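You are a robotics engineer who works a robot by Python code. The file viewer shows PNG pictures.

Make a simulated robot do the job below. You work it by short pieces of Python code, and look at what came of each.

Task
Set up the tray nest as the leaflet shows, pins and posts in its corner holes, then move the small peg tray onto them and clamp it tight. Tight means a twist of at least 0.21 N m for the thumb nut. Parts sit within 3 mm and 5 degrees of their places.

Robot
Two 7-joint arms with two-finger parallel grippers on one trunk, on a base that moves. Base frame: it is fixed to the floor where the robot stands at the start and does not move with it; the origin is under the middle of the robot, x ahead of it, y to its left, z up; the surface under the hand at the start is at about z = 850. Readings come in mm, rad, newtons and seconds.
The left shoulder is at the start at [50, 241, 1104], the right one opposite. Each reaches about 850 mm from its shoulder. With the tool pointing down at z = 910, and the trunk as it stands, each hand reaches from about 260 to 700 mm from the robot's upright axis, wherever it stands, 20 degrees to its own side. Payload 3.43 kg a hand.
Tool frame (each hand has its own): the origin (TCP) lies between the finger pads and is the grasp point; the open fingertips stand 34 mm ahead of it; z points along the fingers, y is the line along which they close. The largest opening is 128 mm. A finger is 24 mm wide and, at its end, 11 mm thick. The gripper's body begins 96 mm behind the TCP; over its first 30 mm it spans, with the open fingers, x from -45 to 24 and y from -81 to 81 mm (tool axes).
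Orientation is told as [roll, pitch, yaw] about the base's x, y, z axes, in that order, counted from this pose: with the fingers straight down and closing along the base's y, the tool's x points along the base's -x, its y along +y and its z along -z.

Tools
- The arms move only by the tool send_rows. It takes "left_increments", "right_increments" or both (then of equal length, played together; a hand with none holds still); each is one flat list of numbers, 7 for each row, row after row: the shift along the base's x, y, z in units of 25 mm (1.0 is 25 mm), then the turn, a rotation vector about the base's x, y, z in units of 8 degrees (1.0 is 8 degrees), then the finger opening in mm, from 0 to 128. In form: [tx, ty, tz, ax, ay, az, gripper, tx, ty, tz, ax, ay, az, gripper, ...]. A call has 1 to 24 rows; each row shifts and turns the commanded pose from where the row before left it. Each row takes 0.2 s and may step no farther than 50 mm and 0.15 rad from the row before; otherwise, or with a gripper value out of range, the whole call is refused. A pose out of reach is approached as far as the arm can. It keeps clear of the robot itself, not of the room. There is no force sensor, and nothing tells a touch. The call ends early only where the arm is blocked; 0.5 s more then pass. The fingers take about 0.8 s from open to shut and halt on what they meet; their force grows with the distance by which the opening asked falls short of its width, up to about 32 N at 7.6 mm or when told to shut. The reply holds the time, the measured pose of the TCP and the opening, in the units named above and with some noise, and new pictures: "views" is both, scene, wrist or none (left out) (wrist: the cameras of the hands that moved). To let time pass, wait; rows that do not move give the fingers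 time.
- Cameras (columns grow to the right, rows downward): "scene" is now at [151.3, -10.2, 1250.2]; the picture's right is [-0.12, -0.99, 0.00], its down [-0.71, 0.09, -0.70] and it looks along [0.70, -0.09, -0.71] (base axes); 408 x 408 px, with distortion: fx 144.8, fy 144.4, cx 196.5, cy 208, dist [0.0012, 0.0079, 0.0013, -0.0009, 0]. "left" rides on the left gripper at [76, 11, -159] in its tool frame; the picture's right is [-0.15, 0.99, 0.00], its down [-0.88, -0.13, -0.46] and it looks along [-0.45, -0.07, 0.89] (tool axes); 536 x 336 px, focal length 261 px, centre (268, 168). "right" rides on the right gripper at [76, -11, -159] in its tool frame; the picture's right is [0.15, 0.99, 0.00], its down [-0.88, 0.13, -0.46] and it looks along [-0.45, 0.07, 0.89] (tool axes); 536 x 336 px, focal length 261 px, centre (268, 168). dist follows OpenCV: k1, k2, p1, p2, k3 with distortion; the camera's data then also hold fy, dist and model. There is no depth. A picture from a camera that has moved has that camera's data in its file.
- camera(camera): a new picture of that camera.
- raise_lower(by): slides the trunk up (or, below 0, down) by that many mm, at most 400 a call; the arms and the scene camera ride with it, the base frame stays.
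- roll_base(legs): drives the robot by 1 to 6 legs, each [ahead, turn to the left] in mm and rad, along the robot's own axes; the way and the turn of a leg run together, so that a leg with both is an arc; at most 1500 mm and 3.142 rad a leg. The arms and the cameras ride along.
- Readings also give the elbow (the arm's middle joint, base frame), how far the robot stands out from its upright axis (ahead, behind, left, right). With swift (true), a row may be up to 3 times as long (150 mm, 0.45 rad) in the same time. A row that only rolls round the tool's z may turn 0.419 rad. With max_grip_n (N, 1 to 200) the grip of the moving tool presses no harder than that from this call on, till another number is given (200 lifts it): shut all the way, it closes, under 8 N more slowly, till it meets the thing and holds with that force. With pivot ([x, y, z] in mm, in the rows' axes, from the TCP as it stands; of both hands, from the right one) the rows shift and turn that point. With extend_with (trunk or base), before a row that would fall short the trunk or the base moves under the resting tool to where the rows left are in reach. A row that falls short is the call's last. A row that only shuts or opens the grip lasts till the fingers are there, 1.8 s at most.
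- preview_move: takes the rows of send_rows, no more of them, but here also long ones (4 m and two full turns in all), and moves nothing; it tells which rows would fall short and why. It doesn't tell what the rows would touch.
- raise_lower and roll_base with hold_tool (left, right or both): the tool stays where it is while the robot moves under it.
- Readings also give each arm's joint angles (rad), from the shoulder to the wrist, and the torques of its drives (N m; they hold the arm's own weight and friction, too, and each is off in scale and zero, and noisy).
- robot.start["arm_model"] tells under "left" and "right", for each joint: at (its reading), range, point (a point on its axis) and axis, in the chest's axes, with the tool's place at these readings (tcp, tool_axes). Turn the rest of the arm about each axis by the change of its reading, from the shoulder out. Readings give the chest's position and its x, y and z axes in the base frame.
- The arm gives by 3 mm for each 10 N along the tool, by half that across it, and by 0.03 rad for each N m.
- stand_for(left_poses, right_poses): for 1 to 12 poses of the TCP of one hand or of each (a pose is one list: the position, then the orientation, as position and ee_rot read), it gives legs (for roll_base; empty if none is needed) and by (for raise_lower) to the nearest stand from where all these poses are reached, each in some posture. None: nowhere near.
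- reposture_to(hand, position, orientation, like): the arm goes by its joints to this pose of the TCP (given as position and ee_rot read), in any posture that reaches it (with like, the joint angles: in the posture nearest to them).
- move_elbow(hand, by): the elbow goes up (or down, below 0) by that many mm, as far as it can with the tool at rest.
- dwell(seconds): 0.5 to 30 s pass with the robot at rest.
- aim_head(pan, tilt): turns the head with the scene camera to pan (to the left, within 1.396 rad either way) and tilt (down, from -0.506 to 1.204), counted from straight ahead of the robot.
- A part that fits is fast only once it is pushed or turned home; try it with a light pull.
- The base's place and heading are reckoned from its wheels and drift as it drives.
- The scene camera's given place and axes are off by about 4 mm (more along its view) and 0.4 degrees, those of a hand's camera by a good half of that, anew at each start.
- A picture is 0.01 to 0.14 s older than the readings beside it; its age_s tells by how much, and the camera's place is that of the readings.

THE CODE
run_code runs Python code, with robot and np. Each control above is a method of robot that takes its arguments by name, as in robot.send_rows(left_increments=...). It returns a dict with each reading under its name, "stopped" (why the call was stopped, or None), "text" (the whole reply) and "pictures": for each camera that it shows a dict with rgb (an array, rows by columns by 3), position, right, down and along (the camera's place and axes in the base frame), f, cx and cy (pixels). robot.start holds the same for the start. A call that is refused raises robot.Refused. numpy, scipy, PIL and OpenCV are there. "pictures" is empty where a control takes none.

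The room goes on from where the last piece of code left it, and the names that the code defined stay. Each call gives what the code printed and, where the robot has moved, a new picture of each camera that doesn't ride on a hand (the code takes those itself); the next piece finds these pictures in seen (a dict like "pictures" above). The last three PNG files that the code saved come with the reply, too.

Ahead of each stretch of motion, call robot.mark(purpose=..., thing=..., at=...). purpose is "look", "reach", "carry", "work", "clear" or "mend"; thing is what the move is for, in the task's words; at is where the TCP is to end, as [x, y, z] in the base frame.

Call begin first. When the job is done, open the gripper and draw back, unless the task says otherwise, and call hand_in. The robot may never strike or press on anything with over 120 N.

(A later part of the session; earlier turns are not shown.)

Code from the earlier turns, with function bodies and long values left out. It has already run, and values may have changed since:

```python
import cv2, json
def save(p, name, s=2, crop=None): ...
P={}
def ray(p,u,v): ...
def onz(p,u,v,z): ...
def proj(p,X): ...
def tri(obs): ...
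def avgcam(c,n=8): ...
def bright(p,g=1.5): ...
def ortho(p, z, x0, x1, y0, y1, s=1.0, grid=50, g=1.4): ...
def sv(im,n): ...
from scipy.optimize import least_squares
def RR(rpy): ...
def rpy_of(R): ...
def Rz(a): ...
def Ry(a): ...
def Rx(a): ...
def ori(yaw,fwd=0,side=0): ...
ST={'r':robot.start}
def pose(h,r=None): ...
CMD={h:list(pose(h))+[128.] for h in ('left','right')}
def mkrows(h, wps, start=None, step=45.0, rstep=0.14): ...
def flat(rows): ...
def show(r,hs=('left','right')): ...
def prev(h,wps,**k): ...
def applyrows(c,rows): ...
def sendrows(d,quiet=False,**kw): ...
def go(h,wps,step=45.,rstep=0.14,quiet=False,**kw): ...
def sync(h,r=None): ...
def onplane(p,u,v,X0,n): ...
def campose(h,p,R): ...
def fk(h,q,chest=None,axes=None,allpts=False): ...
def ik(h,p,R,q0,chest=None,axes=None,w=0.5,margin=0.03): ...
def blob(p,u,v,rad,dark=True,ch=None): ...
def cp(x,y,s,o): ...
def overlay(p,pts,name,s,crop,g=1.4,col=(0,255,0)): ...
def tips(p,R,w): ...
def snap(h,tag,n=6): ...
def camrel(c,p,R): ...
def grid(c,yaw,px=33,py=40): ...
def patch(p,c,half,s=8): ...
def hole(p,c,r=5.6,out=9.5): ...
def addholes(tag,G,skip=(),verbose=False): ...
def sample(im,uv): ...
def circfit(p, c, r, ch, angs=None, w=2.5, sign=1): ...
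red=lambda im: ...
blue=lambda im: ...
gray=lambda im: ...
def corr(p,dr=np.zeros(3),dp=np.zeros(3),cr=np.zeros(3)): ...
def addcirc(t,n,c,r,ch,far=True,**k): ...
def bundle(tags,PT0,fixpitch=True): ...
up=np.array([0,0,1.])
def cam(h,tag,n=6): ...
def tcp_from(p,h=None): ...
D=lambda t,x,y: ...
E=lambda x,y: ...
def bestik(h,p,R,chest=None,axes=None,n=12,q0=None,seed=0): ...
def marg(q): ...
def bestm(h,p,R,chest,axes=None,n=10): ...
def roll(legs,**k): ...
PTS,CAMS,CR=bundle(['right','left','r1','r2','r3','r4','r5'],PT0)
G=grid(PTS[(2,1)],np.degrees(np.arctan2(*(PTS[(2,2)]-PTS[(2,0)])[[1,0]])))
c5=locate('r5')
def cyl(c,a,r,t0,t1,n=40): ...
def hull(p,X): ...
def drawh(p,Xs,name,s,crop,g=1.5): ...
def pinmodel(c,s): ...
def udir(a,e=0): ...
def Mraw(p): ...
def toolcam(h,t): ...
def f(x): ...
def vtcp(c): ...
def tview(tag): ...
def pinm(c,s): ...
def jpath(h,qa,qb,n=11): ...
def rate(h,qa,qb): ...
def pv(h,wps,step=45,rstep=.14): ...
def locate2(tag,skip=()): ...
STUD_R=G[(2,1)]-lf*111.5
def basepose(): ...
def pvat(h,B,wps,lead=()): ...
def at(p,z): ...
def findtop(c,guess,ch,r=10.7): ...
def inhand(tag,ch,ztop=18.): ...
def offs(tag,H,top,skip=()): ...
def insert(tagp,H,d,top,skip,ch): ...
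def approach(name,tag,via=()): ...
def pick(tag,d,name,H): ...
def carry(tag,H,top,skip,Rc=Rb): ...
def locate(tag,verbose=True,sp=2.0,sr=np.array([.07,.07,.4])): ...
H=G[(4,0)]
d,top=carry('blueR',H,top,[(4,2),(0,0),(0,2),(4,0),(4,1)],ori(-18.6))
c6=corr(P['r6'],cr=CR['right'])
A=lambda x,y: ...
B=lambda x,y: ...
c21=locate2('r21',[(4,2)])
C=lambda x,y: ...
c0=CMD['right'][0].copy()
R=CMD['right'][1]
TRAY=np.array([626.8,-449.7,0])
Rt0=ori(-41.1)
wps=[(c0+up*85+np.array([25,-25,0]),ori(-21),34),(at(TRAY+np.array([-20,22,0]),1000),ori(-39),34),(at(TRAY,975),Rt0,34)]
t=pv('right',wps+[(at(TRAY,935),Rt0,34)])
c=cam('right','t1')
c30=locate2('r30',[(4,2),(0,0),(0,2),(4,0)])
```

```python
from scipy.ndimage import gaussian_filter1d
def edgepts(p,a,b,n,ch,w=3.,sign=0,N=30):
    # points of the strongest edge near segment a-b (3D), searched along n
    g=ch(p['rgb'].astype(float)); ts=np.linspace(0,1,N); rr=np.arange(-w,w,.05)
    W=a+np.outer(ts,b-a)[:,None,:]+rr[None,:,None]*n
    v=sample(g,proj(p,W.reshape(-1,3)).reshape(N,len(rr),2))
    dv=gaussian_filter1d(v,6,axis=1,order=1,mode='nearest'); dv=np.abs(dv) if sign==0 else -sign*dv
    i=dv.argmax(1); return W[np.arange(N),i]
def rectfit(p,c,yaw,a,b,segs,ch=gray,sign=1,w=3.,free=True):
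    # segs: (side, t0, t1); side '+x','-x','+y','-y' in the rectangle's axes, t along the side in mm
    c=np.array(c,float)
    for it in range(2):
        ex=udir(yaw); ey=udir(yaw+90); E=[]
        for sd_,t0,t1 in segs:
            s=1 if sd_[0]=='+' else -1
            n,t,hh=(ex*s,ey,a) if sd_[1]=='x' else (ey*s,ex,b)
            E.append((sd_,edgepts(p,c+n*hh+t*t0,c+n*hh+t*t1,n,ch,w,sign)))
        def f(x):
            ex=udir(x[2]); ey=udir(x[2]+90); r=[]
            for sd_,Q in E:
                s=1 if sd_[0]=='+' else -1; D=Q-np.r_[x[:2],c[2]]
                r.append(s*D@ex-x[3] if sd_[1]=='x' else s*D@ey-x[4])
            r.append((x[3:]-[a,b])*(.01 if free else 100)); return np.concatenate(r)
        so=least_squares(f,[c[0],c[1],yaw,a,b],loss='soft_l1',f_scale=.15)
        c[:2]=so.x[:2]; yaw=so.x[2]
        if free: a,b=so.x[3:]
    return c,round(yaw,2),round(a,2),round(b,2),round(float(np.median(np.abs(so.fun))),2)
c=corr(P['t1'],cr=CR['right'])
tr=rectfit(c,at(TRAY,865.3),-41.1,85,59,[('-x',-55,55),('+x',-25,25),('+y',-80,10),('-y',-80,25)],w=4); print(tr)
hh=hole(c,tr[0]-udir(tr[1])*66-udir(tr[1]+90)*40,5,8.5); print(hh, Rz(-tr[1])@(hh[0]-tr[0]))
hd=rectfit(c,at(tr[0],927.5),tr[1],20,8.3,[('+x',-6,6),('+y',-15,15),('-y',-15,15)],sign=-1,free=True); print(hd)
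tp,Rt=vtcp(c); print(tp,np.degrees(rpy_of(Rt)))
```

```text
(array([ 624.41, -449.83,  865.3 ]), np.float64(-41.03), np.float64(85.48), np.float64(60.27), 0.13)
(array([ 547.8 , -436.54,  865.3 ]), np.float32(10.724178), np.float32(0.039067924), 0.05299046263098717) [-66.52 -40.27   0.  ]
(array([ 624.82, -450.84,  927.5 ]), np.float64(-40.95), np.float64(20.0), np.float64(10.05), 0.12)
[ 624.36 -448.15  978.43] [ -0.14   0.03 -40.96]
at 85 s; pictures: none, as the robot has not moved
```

```python
Rt0=ori(-41.15)
d=np.array([624.6,-450.2,936.5])-tp; c0=CMD['right'][0]+d; print(d)
go('right',[(c0+up*20,Rt0,34),(c0,Rt0,34,2)],quiet=True)
def trayin(tag,z,yaw=0,c=(0,0),free=False,w=4):
    v=tview(tag); res=rectfit(v,(c[0],c[1],z),yaw,85,60,[('+x',-55,55),('+y',20,80),('-y',20,80)],w=w,free=free)
    hh=hole(v,res[0]+udir(res[1])*66-udir(res[1]+90)*40,5,8.5)
    print('tray in tool',res,'hole',hh and hh[:2], hh and Rz(-res[1])@(hh[0]-res[0])); return res
snap('right','t2'); res=trayin('t2',70.2,free=True); res=trayin('t2',70.2)
c0=c0+Rt0@np.array([res[0][0]*.7,res[0][1],0])
go('right',[(c0,Rt0,23),(c0,Rt0,0),(c0,Rt0,0)],quiet=True); print(ST['r']['right_width'])
snap('right','t3'); res=trayin('t3',70.2,free=True)
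robot.mark(purpose="carry",thing="peg tray onto the pins and posts",at=at(G[(2,1)],968).tolist())
go('right',[(c0+up*6,Rt0,0,2),(c0+up*20,Rt0,0,2)])
snap('right','t4'); res=trayin('t4',70.2,free=True)
save(bright(P['t4'],1.3),'a.png',3)
```

```text
[  0.24  -2.05 -41.93]
tray in tool (array([ 1.36,  0.97, 70.2 ]), np.float64(0.0), np.float64(85.0), np.float64(60.11), 0.09) hole (array([ 67.49, -39.13,  70.2 ]), np.float32(10.739443)) [ 66.13 -40.1    0.  ]
tray in tool (array([ 1.36,  0.98, 70.2 ]), np.float64(0.01), 85, 60, 0.11) hole (array([ 67.49, -39.13,  70.2 ]), np.float32(10.739479)) [ 66.12 -40.12   0.  ]
19.6
tray in tool (array([ 0.5 , -0.06, 70.2 ]), np.float64(0.08), np.float64(85.0), np.float64(60.1), 0.1) hole (array([ 66.64, -40.14,  70.2 ]), np.float32(10.730561)) [ 66.09 -40.16   0.  ]
t 88.3 stopped None base [-18.7, 38.4, 0.516] chest [-18.8, 37.4, 1101.0]
right pos [ 627.7 -450.1  952.9] rot [  0.06  -0.11 -40.97] w 19.6 | err [ 0.74  0.28 -0.17] [-0.03 -0.12  0.18]
   q [-0.374, 1.871, 0.108, 0.799, -1.178, 1.569, -2.608] tq [6.73, 11.9, 4.02, -2.99, 0.1, 0.08, -0.13] elb [334.2, -379.3, 1181.7]
tray in tool (array([ 0.5 , -0.05, 70.2 ]), np.float64(0.08), np.float64(85.0), np.float64(60.07), 0.09) hole (array([ 66.7 , -40.18,  70.2 ]), np.float32(11.1316185)) [ 66.14 -40.22   0.  ]
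at 88 s; pictures: scene, a.png
```

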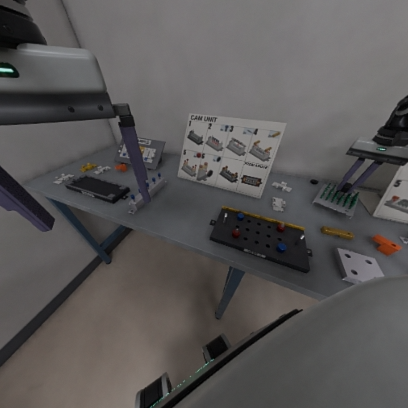

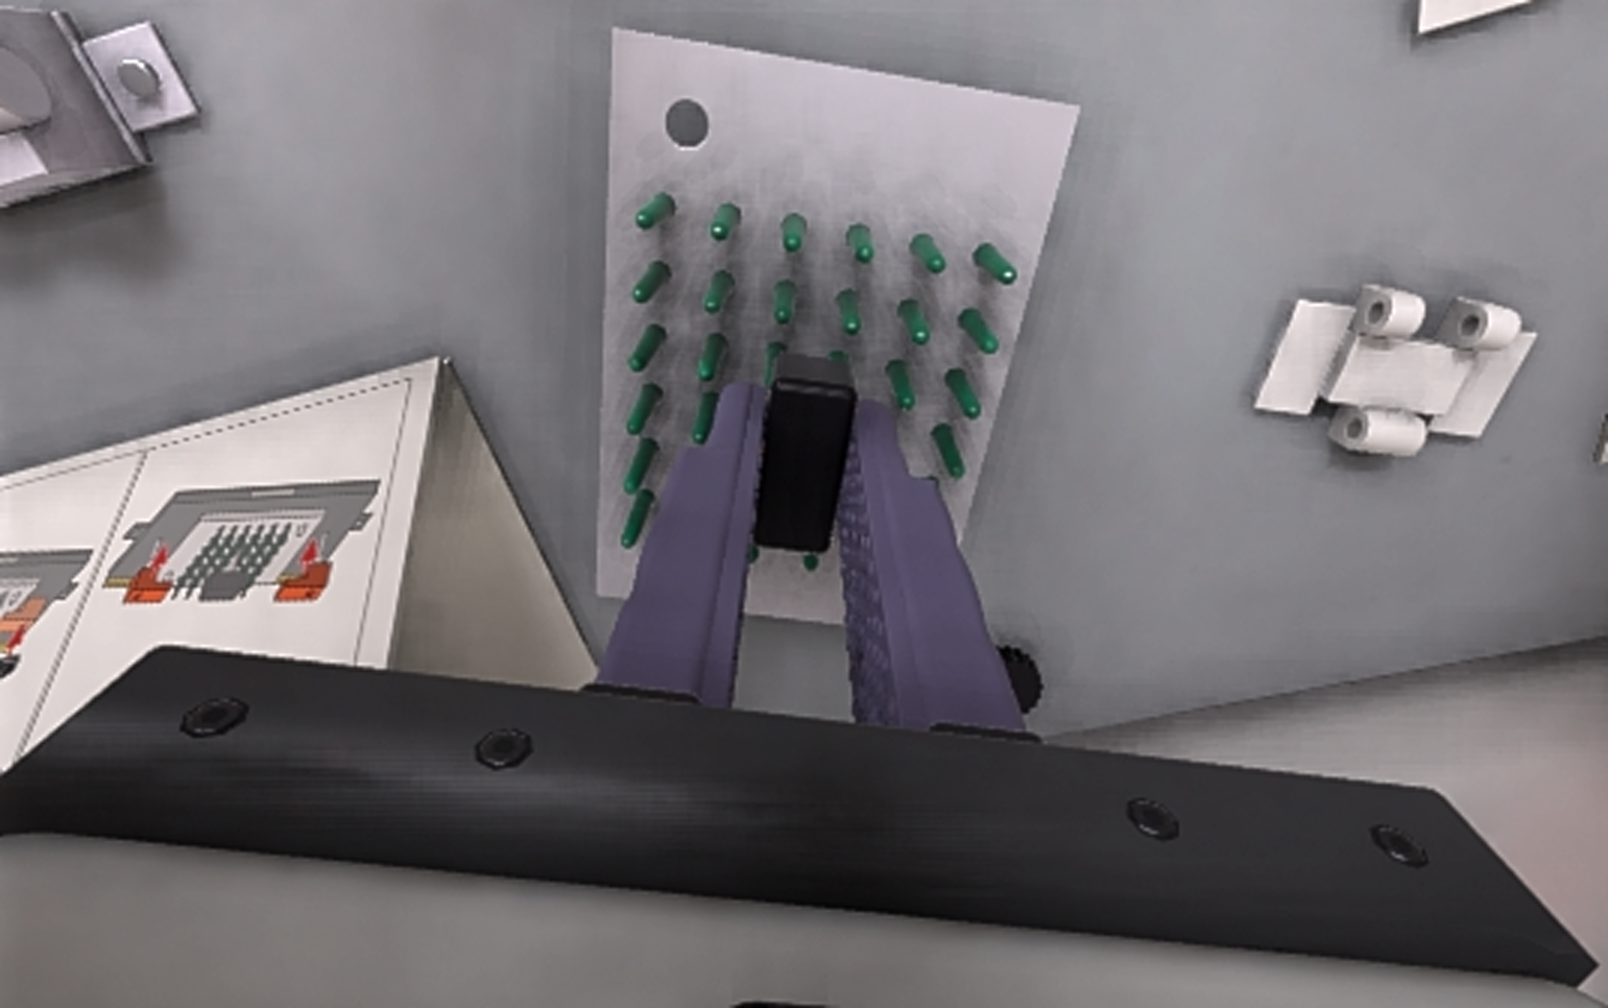

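```python
PC=G[(2,1)].copy(); PY=np.degrees(np.arctan2(*(G[(2,2)]-G[(2,0)])[[1,0]])); print(PC,PY)
for t,sk,segs in (('r22',[(4,2),(0,0),(0,1),(0,2)],[('-x',20,120),('+y',-70,-25)]),('r21',[(4,2)],[('-x',90,125),('+y',-70,-20),('-y',30,60)]),('r4',[(4,2),(4,1)],[('-x',60,120),('+y',-70,-30),('-y',20,60)])):
    c=locate2(t,sk)
    for sg in segs:
        s=1 if sg[0][0]=='+' else -1; ex=udir(PY); ey=udir(PY+90)
        n,tt,h0=(ex*s,ey,78) if sg[0][1]=='x' else (ey*s,ex,132)
        Q=edgepts(c,PC+n*h0+tt*sg[1],PC+n*h0+tt*sg[2],n,gray,8,-1); print(t,sg,np.round(np.percentile((Q-PC)@n,[10,50,90]),2))
Rt1=ori(PY-90+0.08-0.18)
c0=CMD['right'][0].copy(); h=at(PC,992.5)+np.array([-0.3,-1.2,0])
u=h-c0; u[2]=0; u/=np.linalg.norm(u)
wps=[(at(c0,995),Rt0,0),(at(c0+u*45,1025),ori(-46),0),(at(h-u*25,1025),ori(-104),0),(h+up*14,Rt1,0),(h,Rt1,0,2)]
t=pv('right',wps+[(h-up*30,Rt1,0)]); print(t); assert 'every' in t
go('right',wps,step=30,rstep=.1)
snap('right','t5'); res=trayin('t5',70.2,free=True)
save(bright(P['t5'],1.3),'a.png',3)
```

```text
[435.31 -95.61 872.86] -18.640199707408936
locate r22 10 [-0.21  0.61 -1.35  0.03  0.02  0.17] rms 0.43
r22 ('-x', 20, 120) [75.6  77.8  77.95]
r22 ('+y', -70, -25) [139.5  139.55 139.6 ]
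locate r21 12 [ 0.93  0.16  0.24 -0.   -0.02  0.15] rms 0.39
r21 ('-x', 90, 125) [74.6 74.7 74.8]
r21 ('+y', -70, -20) [139.54 139.57 139.6 ]
r21 ('-y', 30, 60) [139.6  139.7  139.85]
locate r4 13 [-0.69 -0.06  0.3   0.01 -0.02  0.04] rms 0.33
r4 ('-x', 60, 120) [74.6  74.75 74.85]
r4 ('+y', -70, -30) [126.86 137.25 139.6 ]
r4 ('-y', 20, 60) [139.7  139.75 139.8 ]
every row is in reach
t 92.7 stopped None base [-18.7, 38.4, 0.516] chest [-18.7, 37.5, 1101.0]
right pos [435.9 -96.3 992.9] rot [   0.11    0.11 -108.86] w 19.6 | err [0.89 0.51 0.4 ] [ 0.07 -0.15 -0.12]
   q [-0.002, 2.264, 0.122, 2.159, -0.92, 1.286, -0.187] tq [6.45, 5.52, 4.3, -4.25, 0.04, -0.05, -0.11] elb [277.1, -343.0, 1297.8]
tray in tool (array([ 0.55, -0.06, 70.2 ]), np.float64(0.05), np.float64(85.0), np.float64(60.15), 0.08) hole (array([ 66.48, -40.2 ,  70.2 ]), np.float32(10.867071)) [ 65.89 -40.19   0.  ]
at 93 s; pictures: scene, a.png
```

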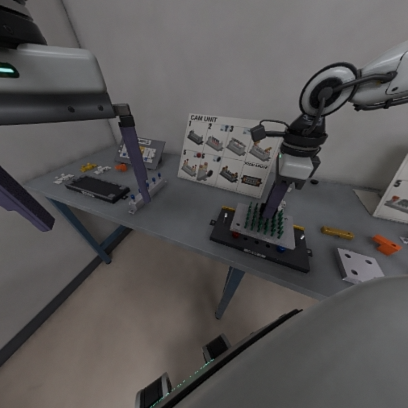

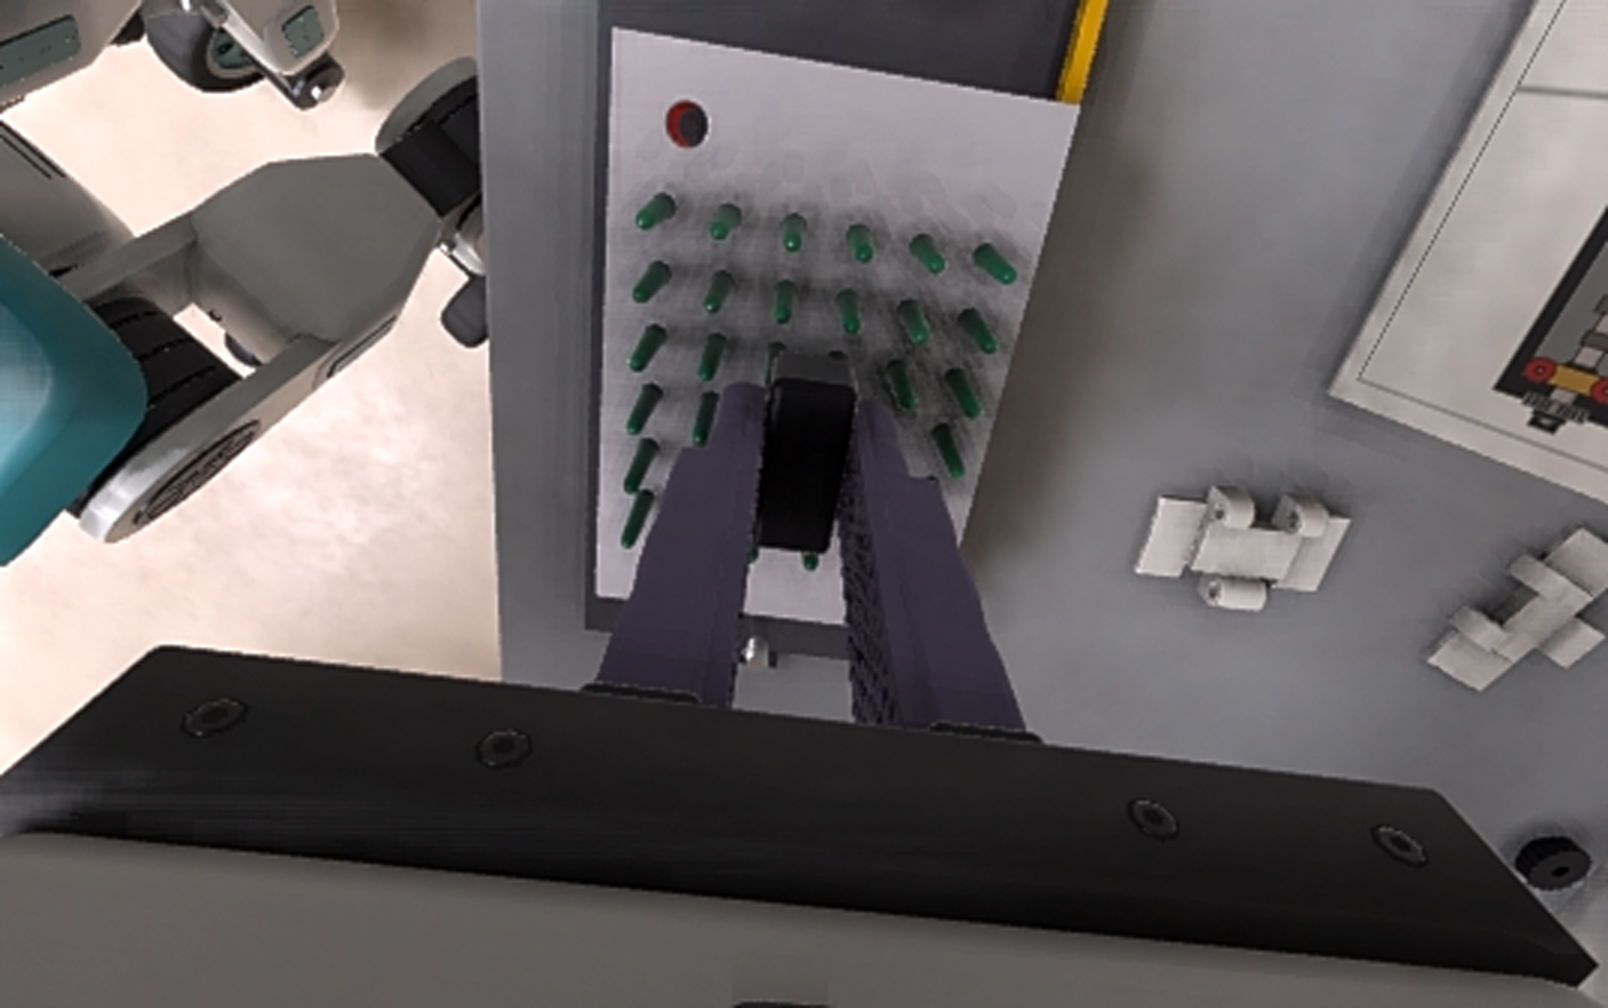

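```python
def circ3(c,r,n=60):
    th=np.linspace(0,2*np.pi,n); return np.array(c)+r*np.stack([np.cos(th),np.sin(th),0*th],1)
def drawl(p,Ls,name,s,crop,g=1.5,cols=None):
    im=overlay(p,[],None,s,crop,g)
    for i,X in enumerate(Ls):
        hh=(proj(p,X)-crop[:2]+.5)*s-.5
        cv2.polylines(im,[np.round(hh).astype(np.int32)],False,cols[i] if cols else (0,255,0),1)
    if name: sv(im,name)
    return im
ex=udir(PY); ey=udir(PY+90)
c=corr(P['t5'],cr=CR['right'],dp=np.array([1.1,0.4,0]),dr=np.radians([0,0,.17]))
Q=edgepts(c,PC-ex*74.75+ey*80,PC-ex*74.75-ey*135,-ex,gray,3.5,-1,N=40); print(np.round((Q-PC)@ex,1))
Q=edgepts(c,PC-ey*139.7-ex*0,PC-ey*139.7+ex*30,-ey,gray,5,-1,N=12); print(np.round((Q-PC)@ey,1))
tp,Rt=vtcp(c); print(tp,np.degrees(rpy_of(Rt)),tp+Rt@res[0]-PC)
a=drawl(c,[circ3(G[(0,0)]+up*18,5),circ3(G[(0,0)]+up*33,2),circ3(tp+Rt@np.array([66.55,-40.15,70.2]),5.4)],None,24,(214,26,244,56),3.0,[(0,255,0),(0,255,255),(255,255,0)])
b=drawl(c,[circ3(STUD_R+up*43,4),circ3(STUD_R,4)],None,24,(238,202,268,232),2.0)
sv(np.hstack([a,b]),'a.png')
```

```text
[-75.4 -75.4 -75.2 -75.2 -75.3 -75.6 -75.7 -75.5 -75.4 -75.3 -75.4 -75.7 -75.8 -75.7 -75.6 -75.5 -75.5 -75.4 -75.2 -75.2 -75.5 -75.9 -75.9 -75.7 -75.5 -75.6 -75.5 -75.4 -75.3 -75.  -75.7 -75.9 -75.7
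 -75.8 -75.8 -75.6 -75.7 -75.6 -75.5 -75.4]
[-135.2 -137.1 -142.6 -144.4 -141.9 -137.8 -137.3 -137.1 -137.2 -137.5 -137.3 -137. ]
[436.7  -94.15 994.97] [  -0.16    0.15 -108.65] [ 1.38  2.24 51.91]
at 93 s; pictures: a.png
```

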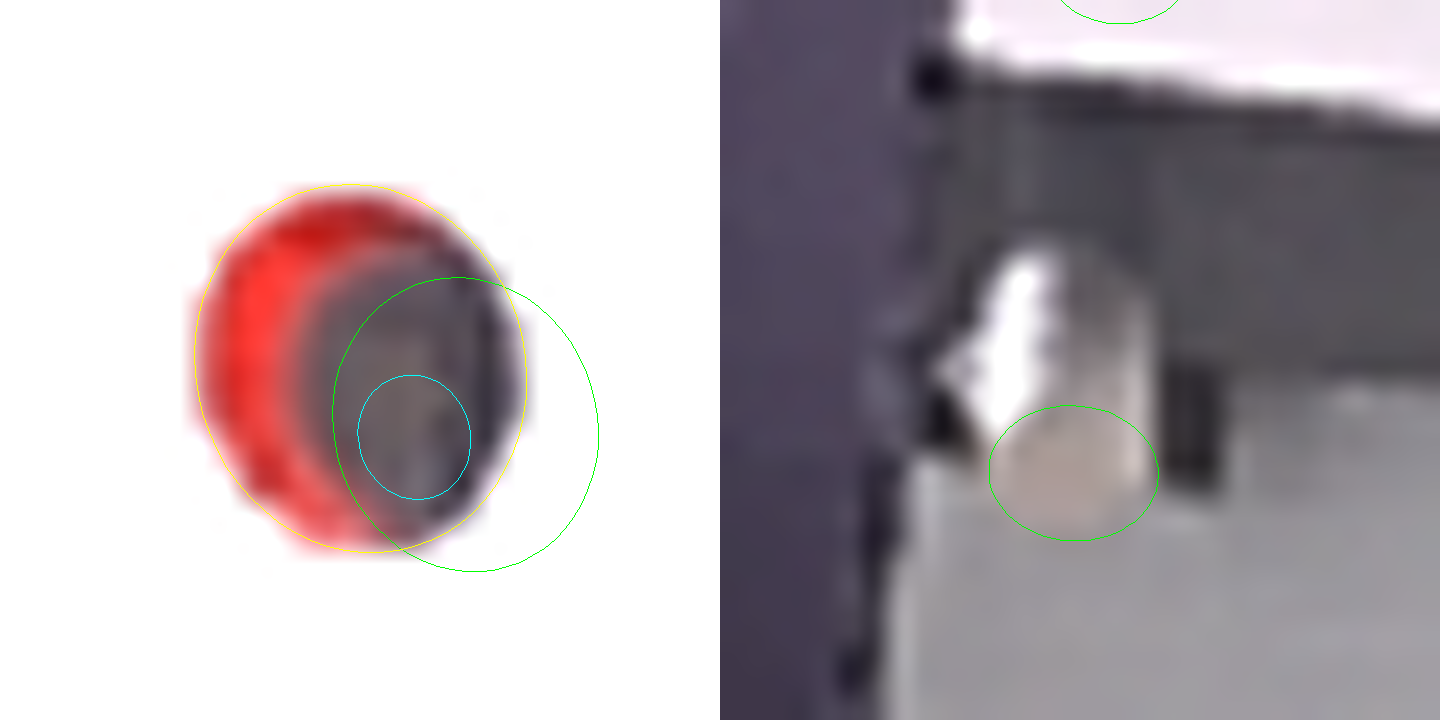

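```python
c0=CMD['right'][0]-1.55*ex-1.55*ey
go('right',[(c0-up*7,Rt1,0),(c0-up*21,Rt1,0,4)])
snap('right','t6'); res=trayin('t6',70.2,free=True)
c=corr(P['t6'],cr=CR['right'],dp=np.array([1.1,0.4,0]),dr=np.radians([0,0,.17])); tp,Rt=vtcp(c); print(tp+Rt@res[0]-PC)
Q=edgepts(c,PC-ex*74.75+ey*80,PC-ex*74.75-ey*135,-ex,gray,3.5,-1,N=20); print(np.round((Q-PC)@ex,1))
v=tview('t6')
a=drawl(v,[circ3((66.55,-40.15,70.2),5.4),circ3((66.55,-40.15,68),2)],None,24,(214,26,244,56),1.4,[(0,255,0),(0,255,255),(255,255,0)])
b=drawl(c,[circ3(STUD_R+up*43,4),circ3(STUD_R,4)],None,24,(238,202,268,232),2.0)
sv(np.hstack([a,b]),'a.png')
```

```text
t 93.9 stopped None base [-18.7, 38.4, 0.516] chest [-18.6, 37.4, 1101.0]
right pos [432.7 -97.6 972.1] rot [   0.11    0.11 -108.86] w 19.6 | err [-0.34  0.18  0.6 ] [ 0.07 -0.15 -0.12]
   q [-0.024, 2.246, 0.091, 2.199, -0.97, 1.232, -0.161] tq [6.84, 5.29, 4.19, -3.99, 0.05, -0.05, -0.11] elb [281.6, -344.7, 1297.7]
tray in tool (array([ 0.58, -0.01, 70.2 ]), np.float64(0.04), np.float64(85.0), np.float64(60.2), 0.09) hole (array([ 66.36, -40.12,  70.2 ]), np.float32(10.233871)) [ 65.75 -40.15   0.  ]
[ 0.04  0.88 31.57]
[-75.  -74.8 -74.9 -75.1 -75.  -74.8 -74.8 -75.3 -75.  -75.  -74.8 -74.8 -75.2 -74.6 -75.2 -75.  -75.  -74.9 -74.8 -75.1]
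at 94 s; pictures: scene, a.png
```

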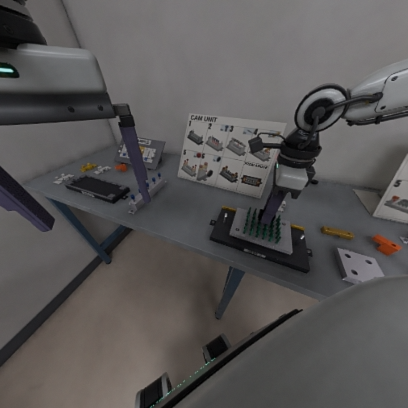

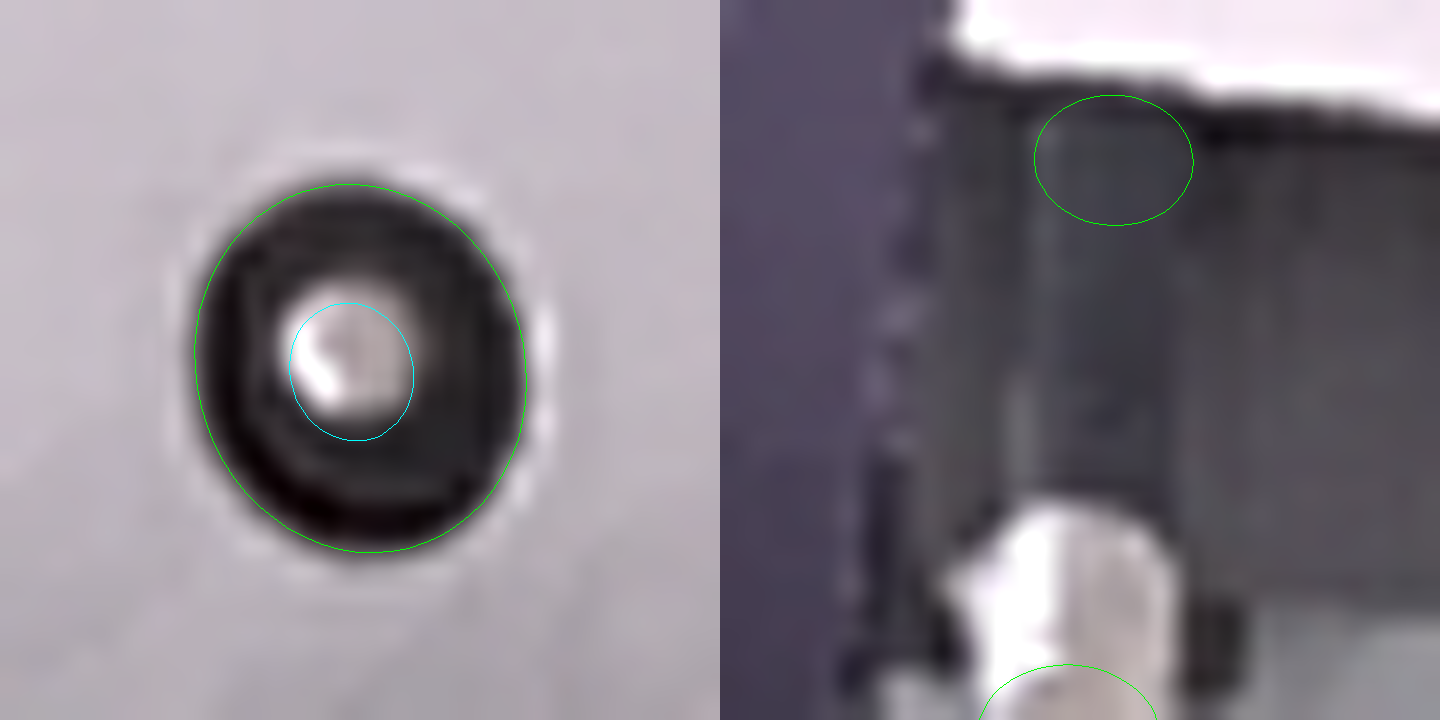

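```python
c0=CMD['right'][0]+0.4*ey
go('right',[(c0-up*9.5,Rt1,0,4)])
snap('right','t7'); res=trayin('t7',70.2,free=True)
c=corr(P['t7'],cr=CR['right'],dp=np.array([1.1,0.4,0]),dr=np.radians([0,0,.17])); tp,Rt=vtcp(c); print(tp+Rt@res[0]-PC)
Q=edgepts(c,PC-ex*74.75+ey*80,PC-ex*74.75-ey*135,-ex,gray,3.5,-1,N=20); print(np.round((Q-PC)@ex,1))
v=tview('t7')
a=drawl(v,[circ3((66.55,-40.15,70.2),5.4),circ3((66.55,-40.15,61),2)],None,24,(214,26,244,56),1.4,[(0,255,0),(0,255,255),(255,255,0)])
b=drawl(c,[circ3(STUD_R+up*43,4),circ3(STUD_R,4)],None,24,(238,208,268,238),2.0)
sv(np.hstack([a,b]),'a.png')
P['s6']=avgcam('scene'); save(bright(P['s6'],1.6),'b.png',10,(200,190,320,280))
```

```text
t 95.0 stopped None base [-18.7, 38.4, 0.516] chest [-18.7, 37.5, 1101.0]
right pos [433.1 -98.6 962.5] rot [   0.11    0.23 -108.86] w 19.6 | err [-0.07 -1.2   0.5 ] [ 0.18 -0.18 -0.12]
   q [-0.044, 2.241, 0.082, 2.211, -0.993, 1.206, -0.15] tq [6.53, 5.16, 3.92, -3.74, -0.01, 0.06, -0.11] elb [289.7, -343.8, 1292.4]
tray in tool (array([ 0.59,  0.01, 70.2 ]), np.float64(0.06), np.float64(85.0), np.float64(60.23), 0.08) hole (array([ 66.31, -38.49,  70.2 ]), np.float32(11.924142)) [ 65.67 -38.57   0.  ]
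[-1.17 -0.02 22.6 ]
[-75.7 -75.6 -75.7 -75.6 -75.6 -75.4 -75.7 -75.9 -75.8 -75.7 -75.6 -75.5 -75.7 -75.7 -76.  -75.9 -75.9 -75.8 -75.6 -75.5]
at 95 s; pictures: scene, a.png, b.png
```

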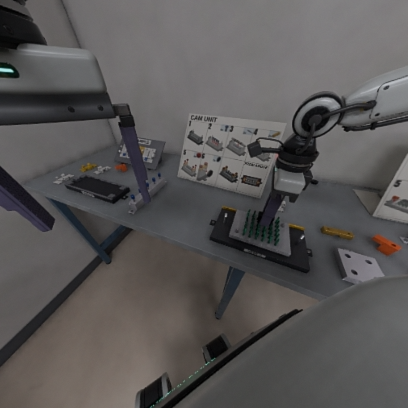

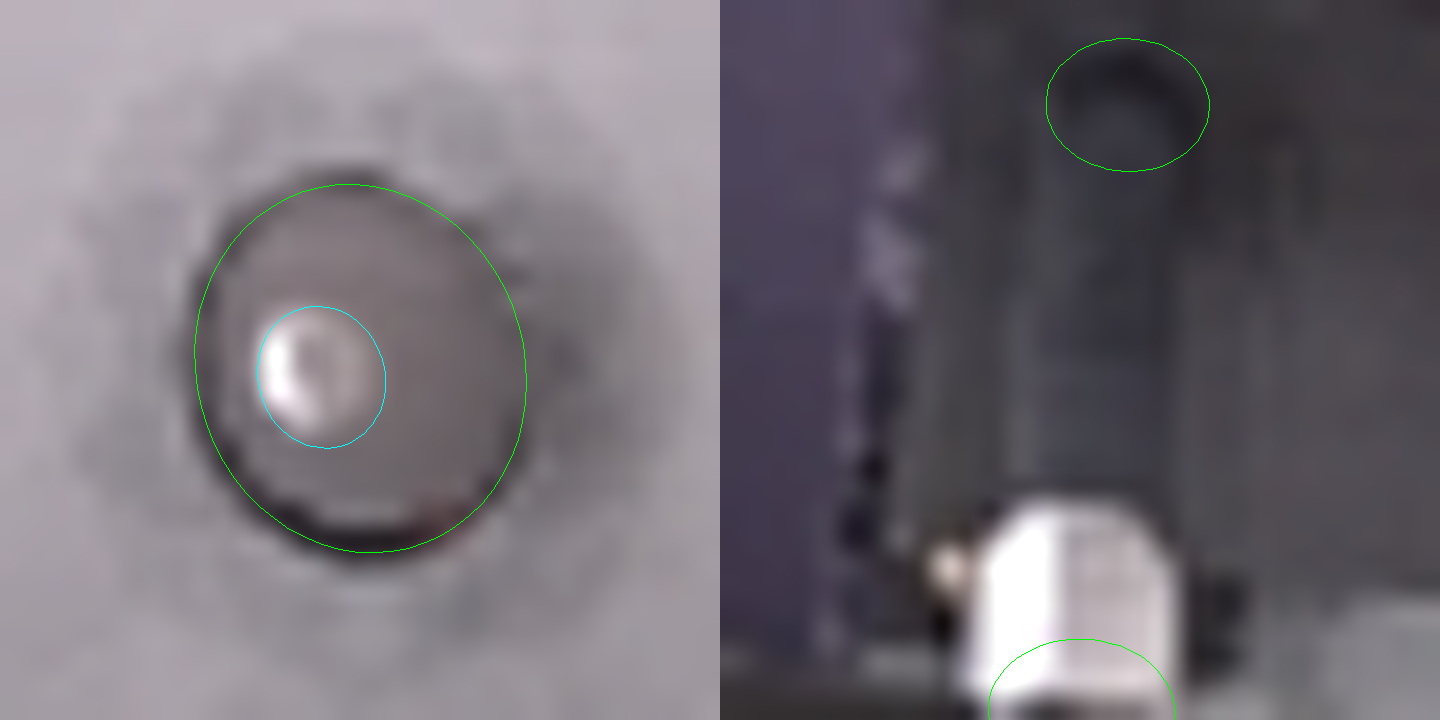

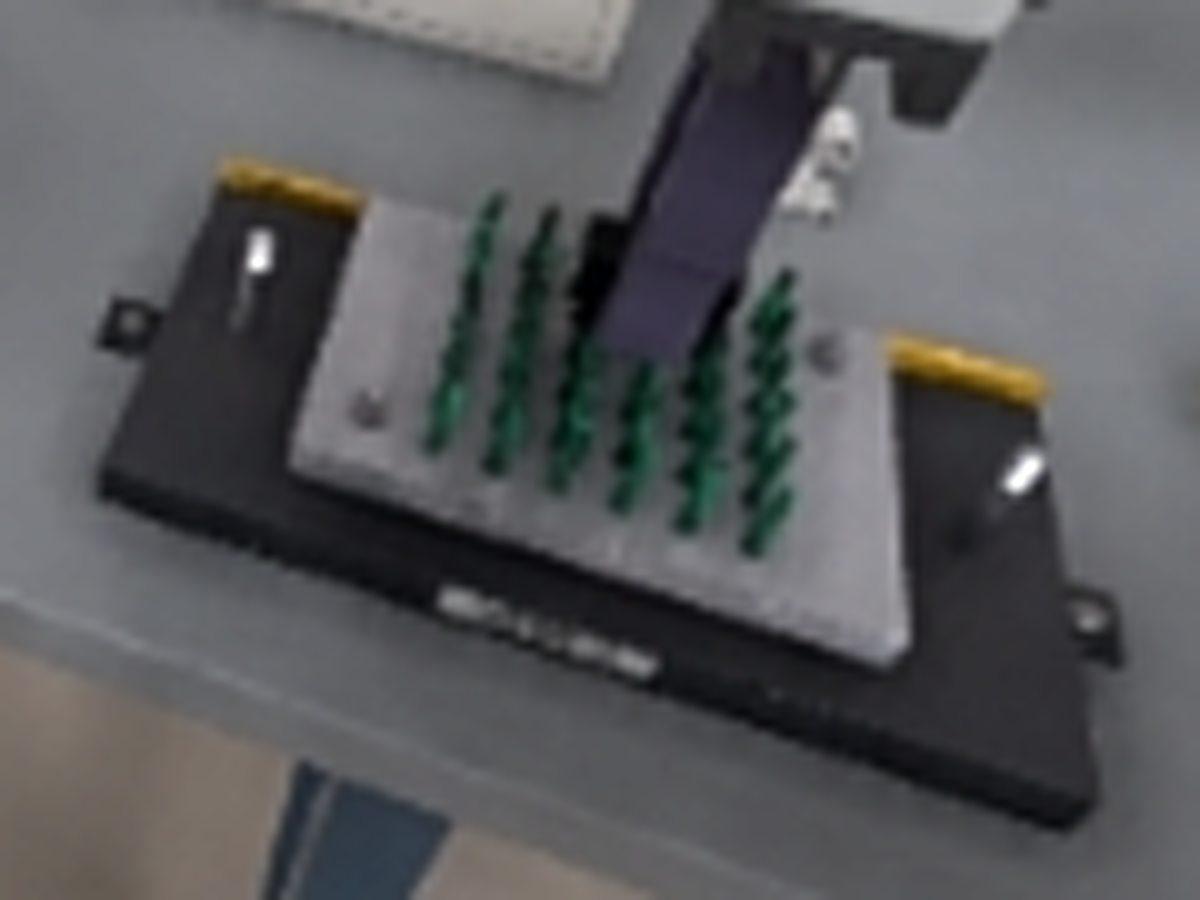

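```python
go('right',[(CMD['right'][0]-up*3.5,Rt1,0,2)])
snap('right','t8'); res=trayin('t8',70.2,free=True)
c=corr(P['t8'],cr=CR['right'],dp=np.array([1.1,0.4,0]),dr=np.radians([0,0,.17])); tp,Rt=vtcp(c); print(tp+Rt@res[0]-PC)
def shift(a,b,box):
    x0,y0,x1,y1=box; A=cv2.cvtColor(P[a]['rgb'],cv2.COLOR_RGB2GRAY)[y0:y1,x0:x1].astype(np.float32); Bq=cv2.cvtColor(P[b]['rgb'],cv2.COLOR_RGB2GRAY)[y0:y1,x0:x1].astype(np.float32)
    M=np.eye(2,3,dtype=np.float32); cc,M=cv2.findTransformECC(A,Bq,M,cv2.MOTION_TRANSLATION,(3,100,1e-6),None,3); return M[:,2]
for a,b in (('t6','t7'),('t7','t8')): print(shift(a,b,(460,170,536,260)),shift(a,b,(370,150,470,230)))
```

```text
t 95.6 stopped None base [-18.7, 38.4, 0.516] chest [-19.0, 37.6, 1101.1]
right pos [434.7 -96.6 961.6] rot [   0.     -0.06 -108.8 ] w 19.6 | err [1.53 0.8  3.1 ] [-0.05  0.02 -0.06]
   q [-0.054, 2.244, 0.086, 2.208, -0.993, 1.204, -0.15] tq [6.12, 4.67, 2.9, -3.15, -0.12, -0.16, -0.12] elb [287.4, -342.1, 1294.2]
tray in tool (array([ 0.57, -0.01, 70.2 ]), np.float64(0.06), np.float64(85.0), np.float64(60.23), 0.07) hole (array([ 66.22, -37.83,  70.2 ]), np.float32(11.949921)) [ 65.62 -37.89   0.  ]
[-1.12  0.74 21.43]
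[6.26 4.86] [4.63 4.39]
[0.19 0.23] [0.09 0.25]
at 96 s; pictures: scene
```

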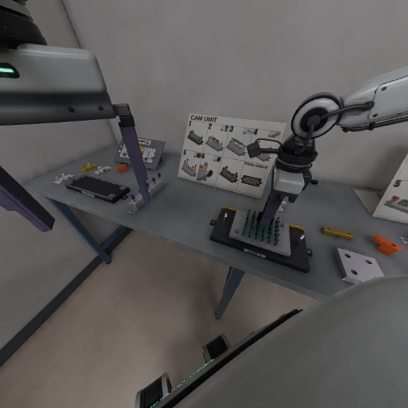

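```python
cb=locate2('blueLh',[(4,2),(3,2),(4,1)])
save(bright(cb,1.1),'a.png',14,(105,160,180,232))
save(bright(c5,1.1),'b.png',16,(48,150,108,208))
save(bright(c6,1.1),'c.png',12,(0,60,60,135))
```

```text
locate blueLh 3 [ 1.95  1.88 -0.73  0.    0.    0.12] rms 0.29
at 96 s; pictures: a.png, b.png, c.png
```

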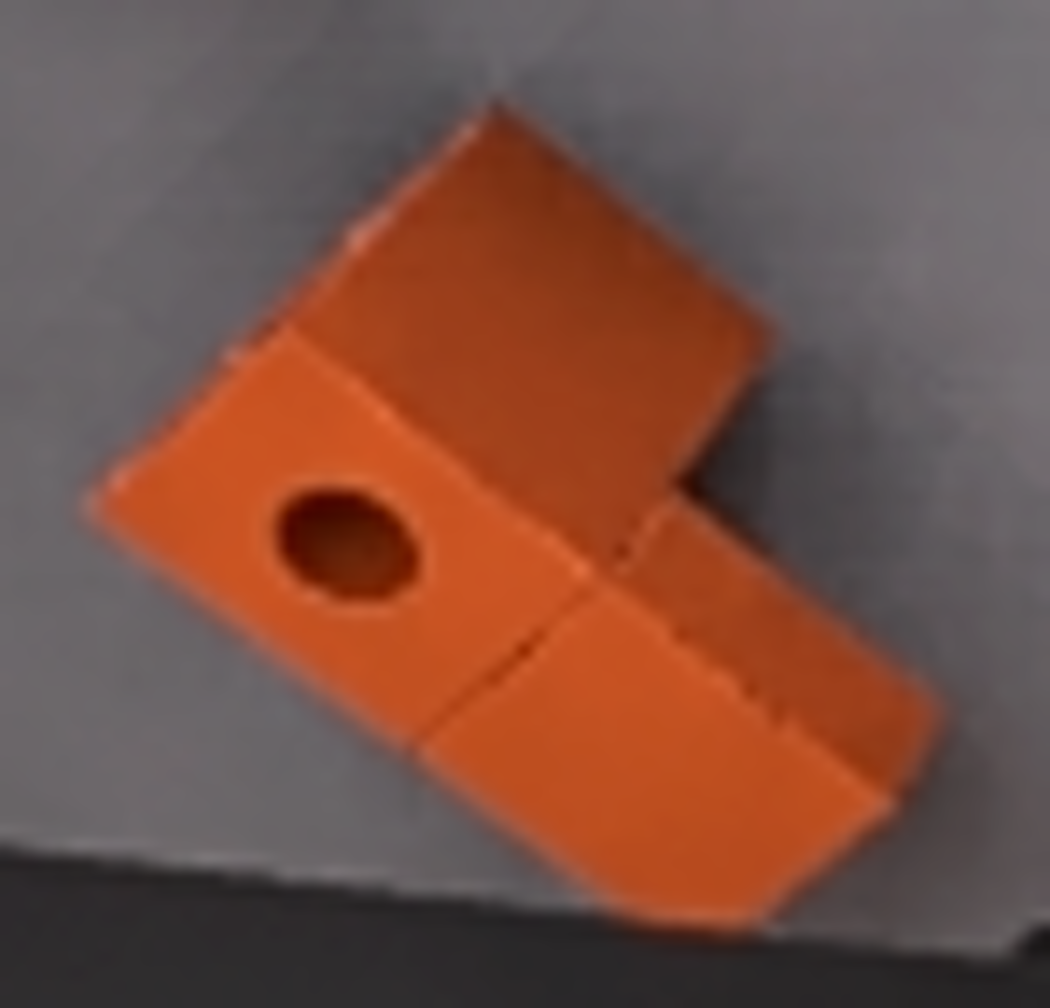

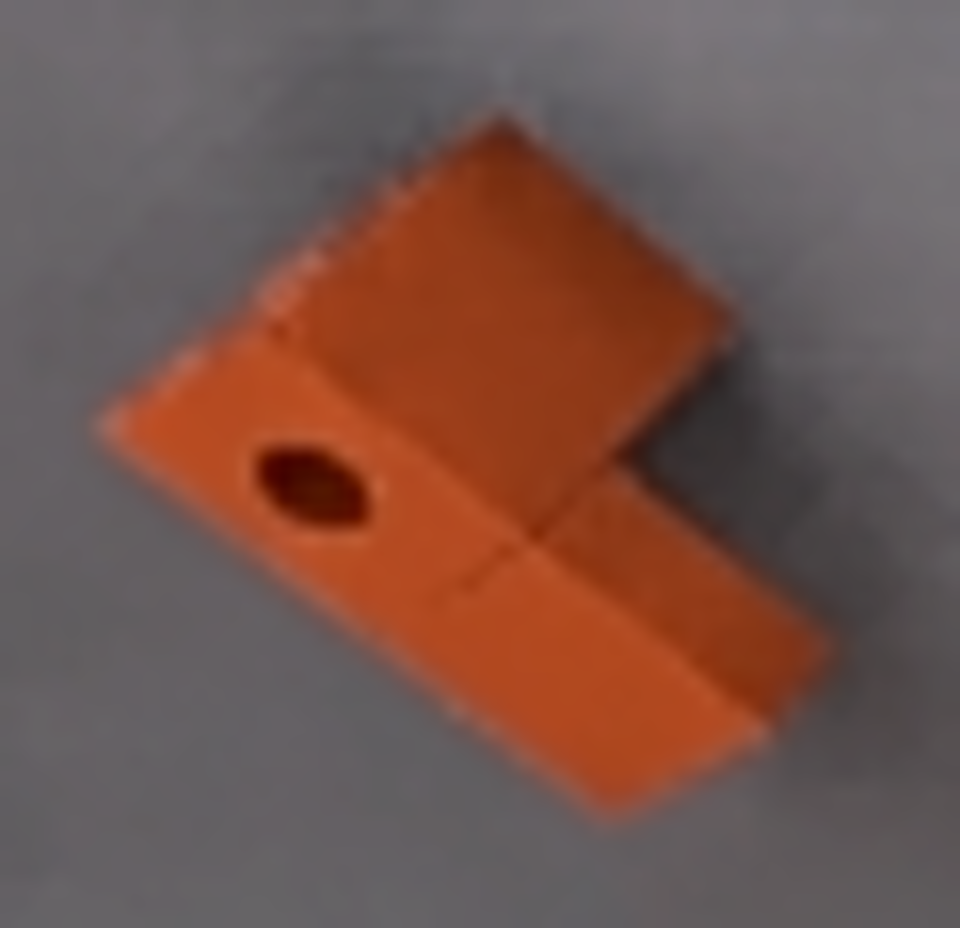

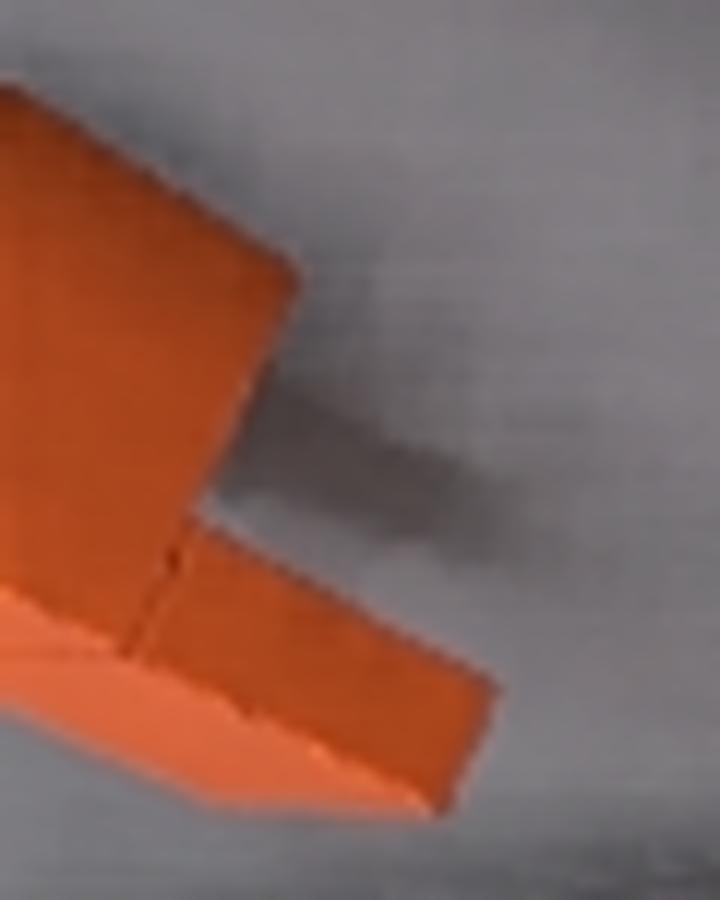

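```python
A=lambda x,y:(cb,*cp(x,y,14,(105,160))); B=lambda x,y:(c5,*cp(x,y,16,(48,150))); C=lambda x,y:(c6,*cp(x,y,12,(0,60))); D=lambda x,y:(CAMS['right'],*cp(x,y,8,(135,75)))
def clamppts(x):
    c=np.array([x[0],x[1],x[2]]); e1=udir(x[3]); e2=udir(x[3]+90); b0,b1,n1,w,Hh,th=x[4:10]
    return dict(hole=c,tBR=c-e1*b0-e2*w,tBL=c-e1*b0+e2*w,tML=c+e1*b1+e2*w,tNL=c+e1*n1+e2*w,tNR=c+e1*n1-e2*w,bBL=c-e1*b0+e2*w-up*Hh,bML=c+e1*b1+e2*w-up*Hh,uML=c+e1*b1+e2*w-up*th,uNL=c+e1*n1+e2*w-up*th)
ob=[('hole',A(347,545)),('tBR',A(80,507)),('tBL',A(286,327)),('tML',A(598,580)),('tNL',A(897,803)),('bBL',A(497,95)),('bML',A(782,332)),('uML',A(673,487)),('uNL',A(950,710)),
    ('hole',B(312,487)),('tBR',B(93,428)),('tML',B(533,542)),('tNL',B(773,733)),('tNR',B(613,828)),('bBL',B(503,110)),('bML',B(742,315)),('uML',B(615,462)),('uNL',B(838,650)),
    ('bML',C(305,275)),('uML',C(197,515)),('tML',C(128,655)),('uNL',C(503,685)),('tNL',C(447,818)),('tNR',C(210,808)),
    ('hole',D(358,196)),('tBR',D(283,158)),('tNR',D(405,373))]
def f(x):
    q=clamppts(x); return np.concatenate([proj(o[0],q[k])[0]-o[1:] for k,o in ob])
s=least_squares(f,[410,-468,886,30,14,14,38,11,34,12]); print(s.x,np.abs(s.fun).max(),np.sqrt(np.mean(s.fun**2))); CL=s.x
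ct5=corr(P['t5'],cr=CR['right']); ct4=corr(P['t4'],cr=CR['right']); ct1=corr(P['t1'],cr=CR['right']); clf=corr(P['leaf'],cr=CR['right'])
F=lambda c,x,y:(c,x/3-1/3,y/3-1/3)
print('nutA',onz(*F(ct5,1558,866),864),onz(clf,535-(53/3-1/3),335-(660/3-1/3),864), tri([F(ct5,1558,866),(clf,535-(53/3-1/3),335-(660/3-1/3))]))
for n,o in (('back edge',F(ct4,1100,730)),('back edge',F(ct4,1600,637)),('front edge',F(ct5,485,300)),('front edge',F(ct5,497,600))):
    X=onz(*o,852.7); print(n,X,'depth',X@ex)
b,hd=basepose(); Tb=lambda X:Rz(-hd)@(X-np.r_[b,0])
for n,(x,y) in dict(knee=(400,110),knee2=(470,62),hip=(105,540),hipfront=(330,355),pelvis=(146,400),pelvis2=(5,565),pelvis3=(5,240)).items():
    print(n,[Tb(onz(*F(ct5,x,y),z)).round().tolist() for z in (400,700,760,820,880)])
save(bright(P['t5'],1.8),'a.png',6,(0,0,175,200))
save(bright(P['t5'],1.8),'b.png',20,(496,268,536,308))
```

```text
[ 410.95 -467.74  885.49   29.87   13.12   12.77   37.88   10.88   32.79   11.77] 0.6240071930255624 0.29401221910369935
nutA [ 781.57 -452.08  864.  ] [ 791.52 -450.03  864.  ] (array([ 782.83, -452.51,  866.  ]), [2.4, 2.4])
back edge [ 838.11 -430.06  852.7 ] depth 931.6025225745764
back edge [ 901.03 -238.95  852.7 ] depth 930.138864599151
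front edge [318.62 -62.04 852.7 ] depth 321.74155953238204
front edge [ 274.46 -192.04  852.7 ] depth 321.4425814609843
knee [[111.0, -59.0, 400.0], [218.0, -148.0, 700.0], [239.0, -166.0, 760.0], [261.0, -184.0, 820.0], [282.0, -202.0, 880.0]]
knee2 [[186.0, -75.0, 400.0], [263.0, -158.0, 700.0], [278.0, -174.0, 760.0], [294.0, -191.0, 820.0], [309.0, -207.0, 880.0]]
hip [[-487.0, -109.0, 400.0], [-142.0, -178.0, 700.0], [-73.0, -192.0, 760.0], [-3.0, -206.0, 820.0], [66.0, -219.0, 880.0]]
hipfront [[-119.0, -147.0, 400.0], [80.0, -201.0, 700.0], [120.0, -212.0, 760.0], [159.0, -222.0, 820.0], [199.0, -233.0, 880.0]]
pelvis [[-300.0, -54.0, 400.0], [-29.0, -145.0, 700.0], [25.0, -163.0, 760.0], [79.0, -181.0, 820.0], [133.0, -200.0, 880.0]]
pelvis2 [[-604.0, -52.0, 400.0], [-212.0, -144.0, 700.0], [-133.0, -162.0, 760.0], [-55.0, -181.0, 820.0], [23.0, -199.0, 880.0]]
pelvis3 [[-255.0, 110.0, 400.0], [-2.0, -46.0, 700.0], [49.0, -78.0, 760.0], [99.0, -109.0, 820.0], [150.0, -140.0, 880.0]]
at 96 s; pictures: a.png, b.png
```

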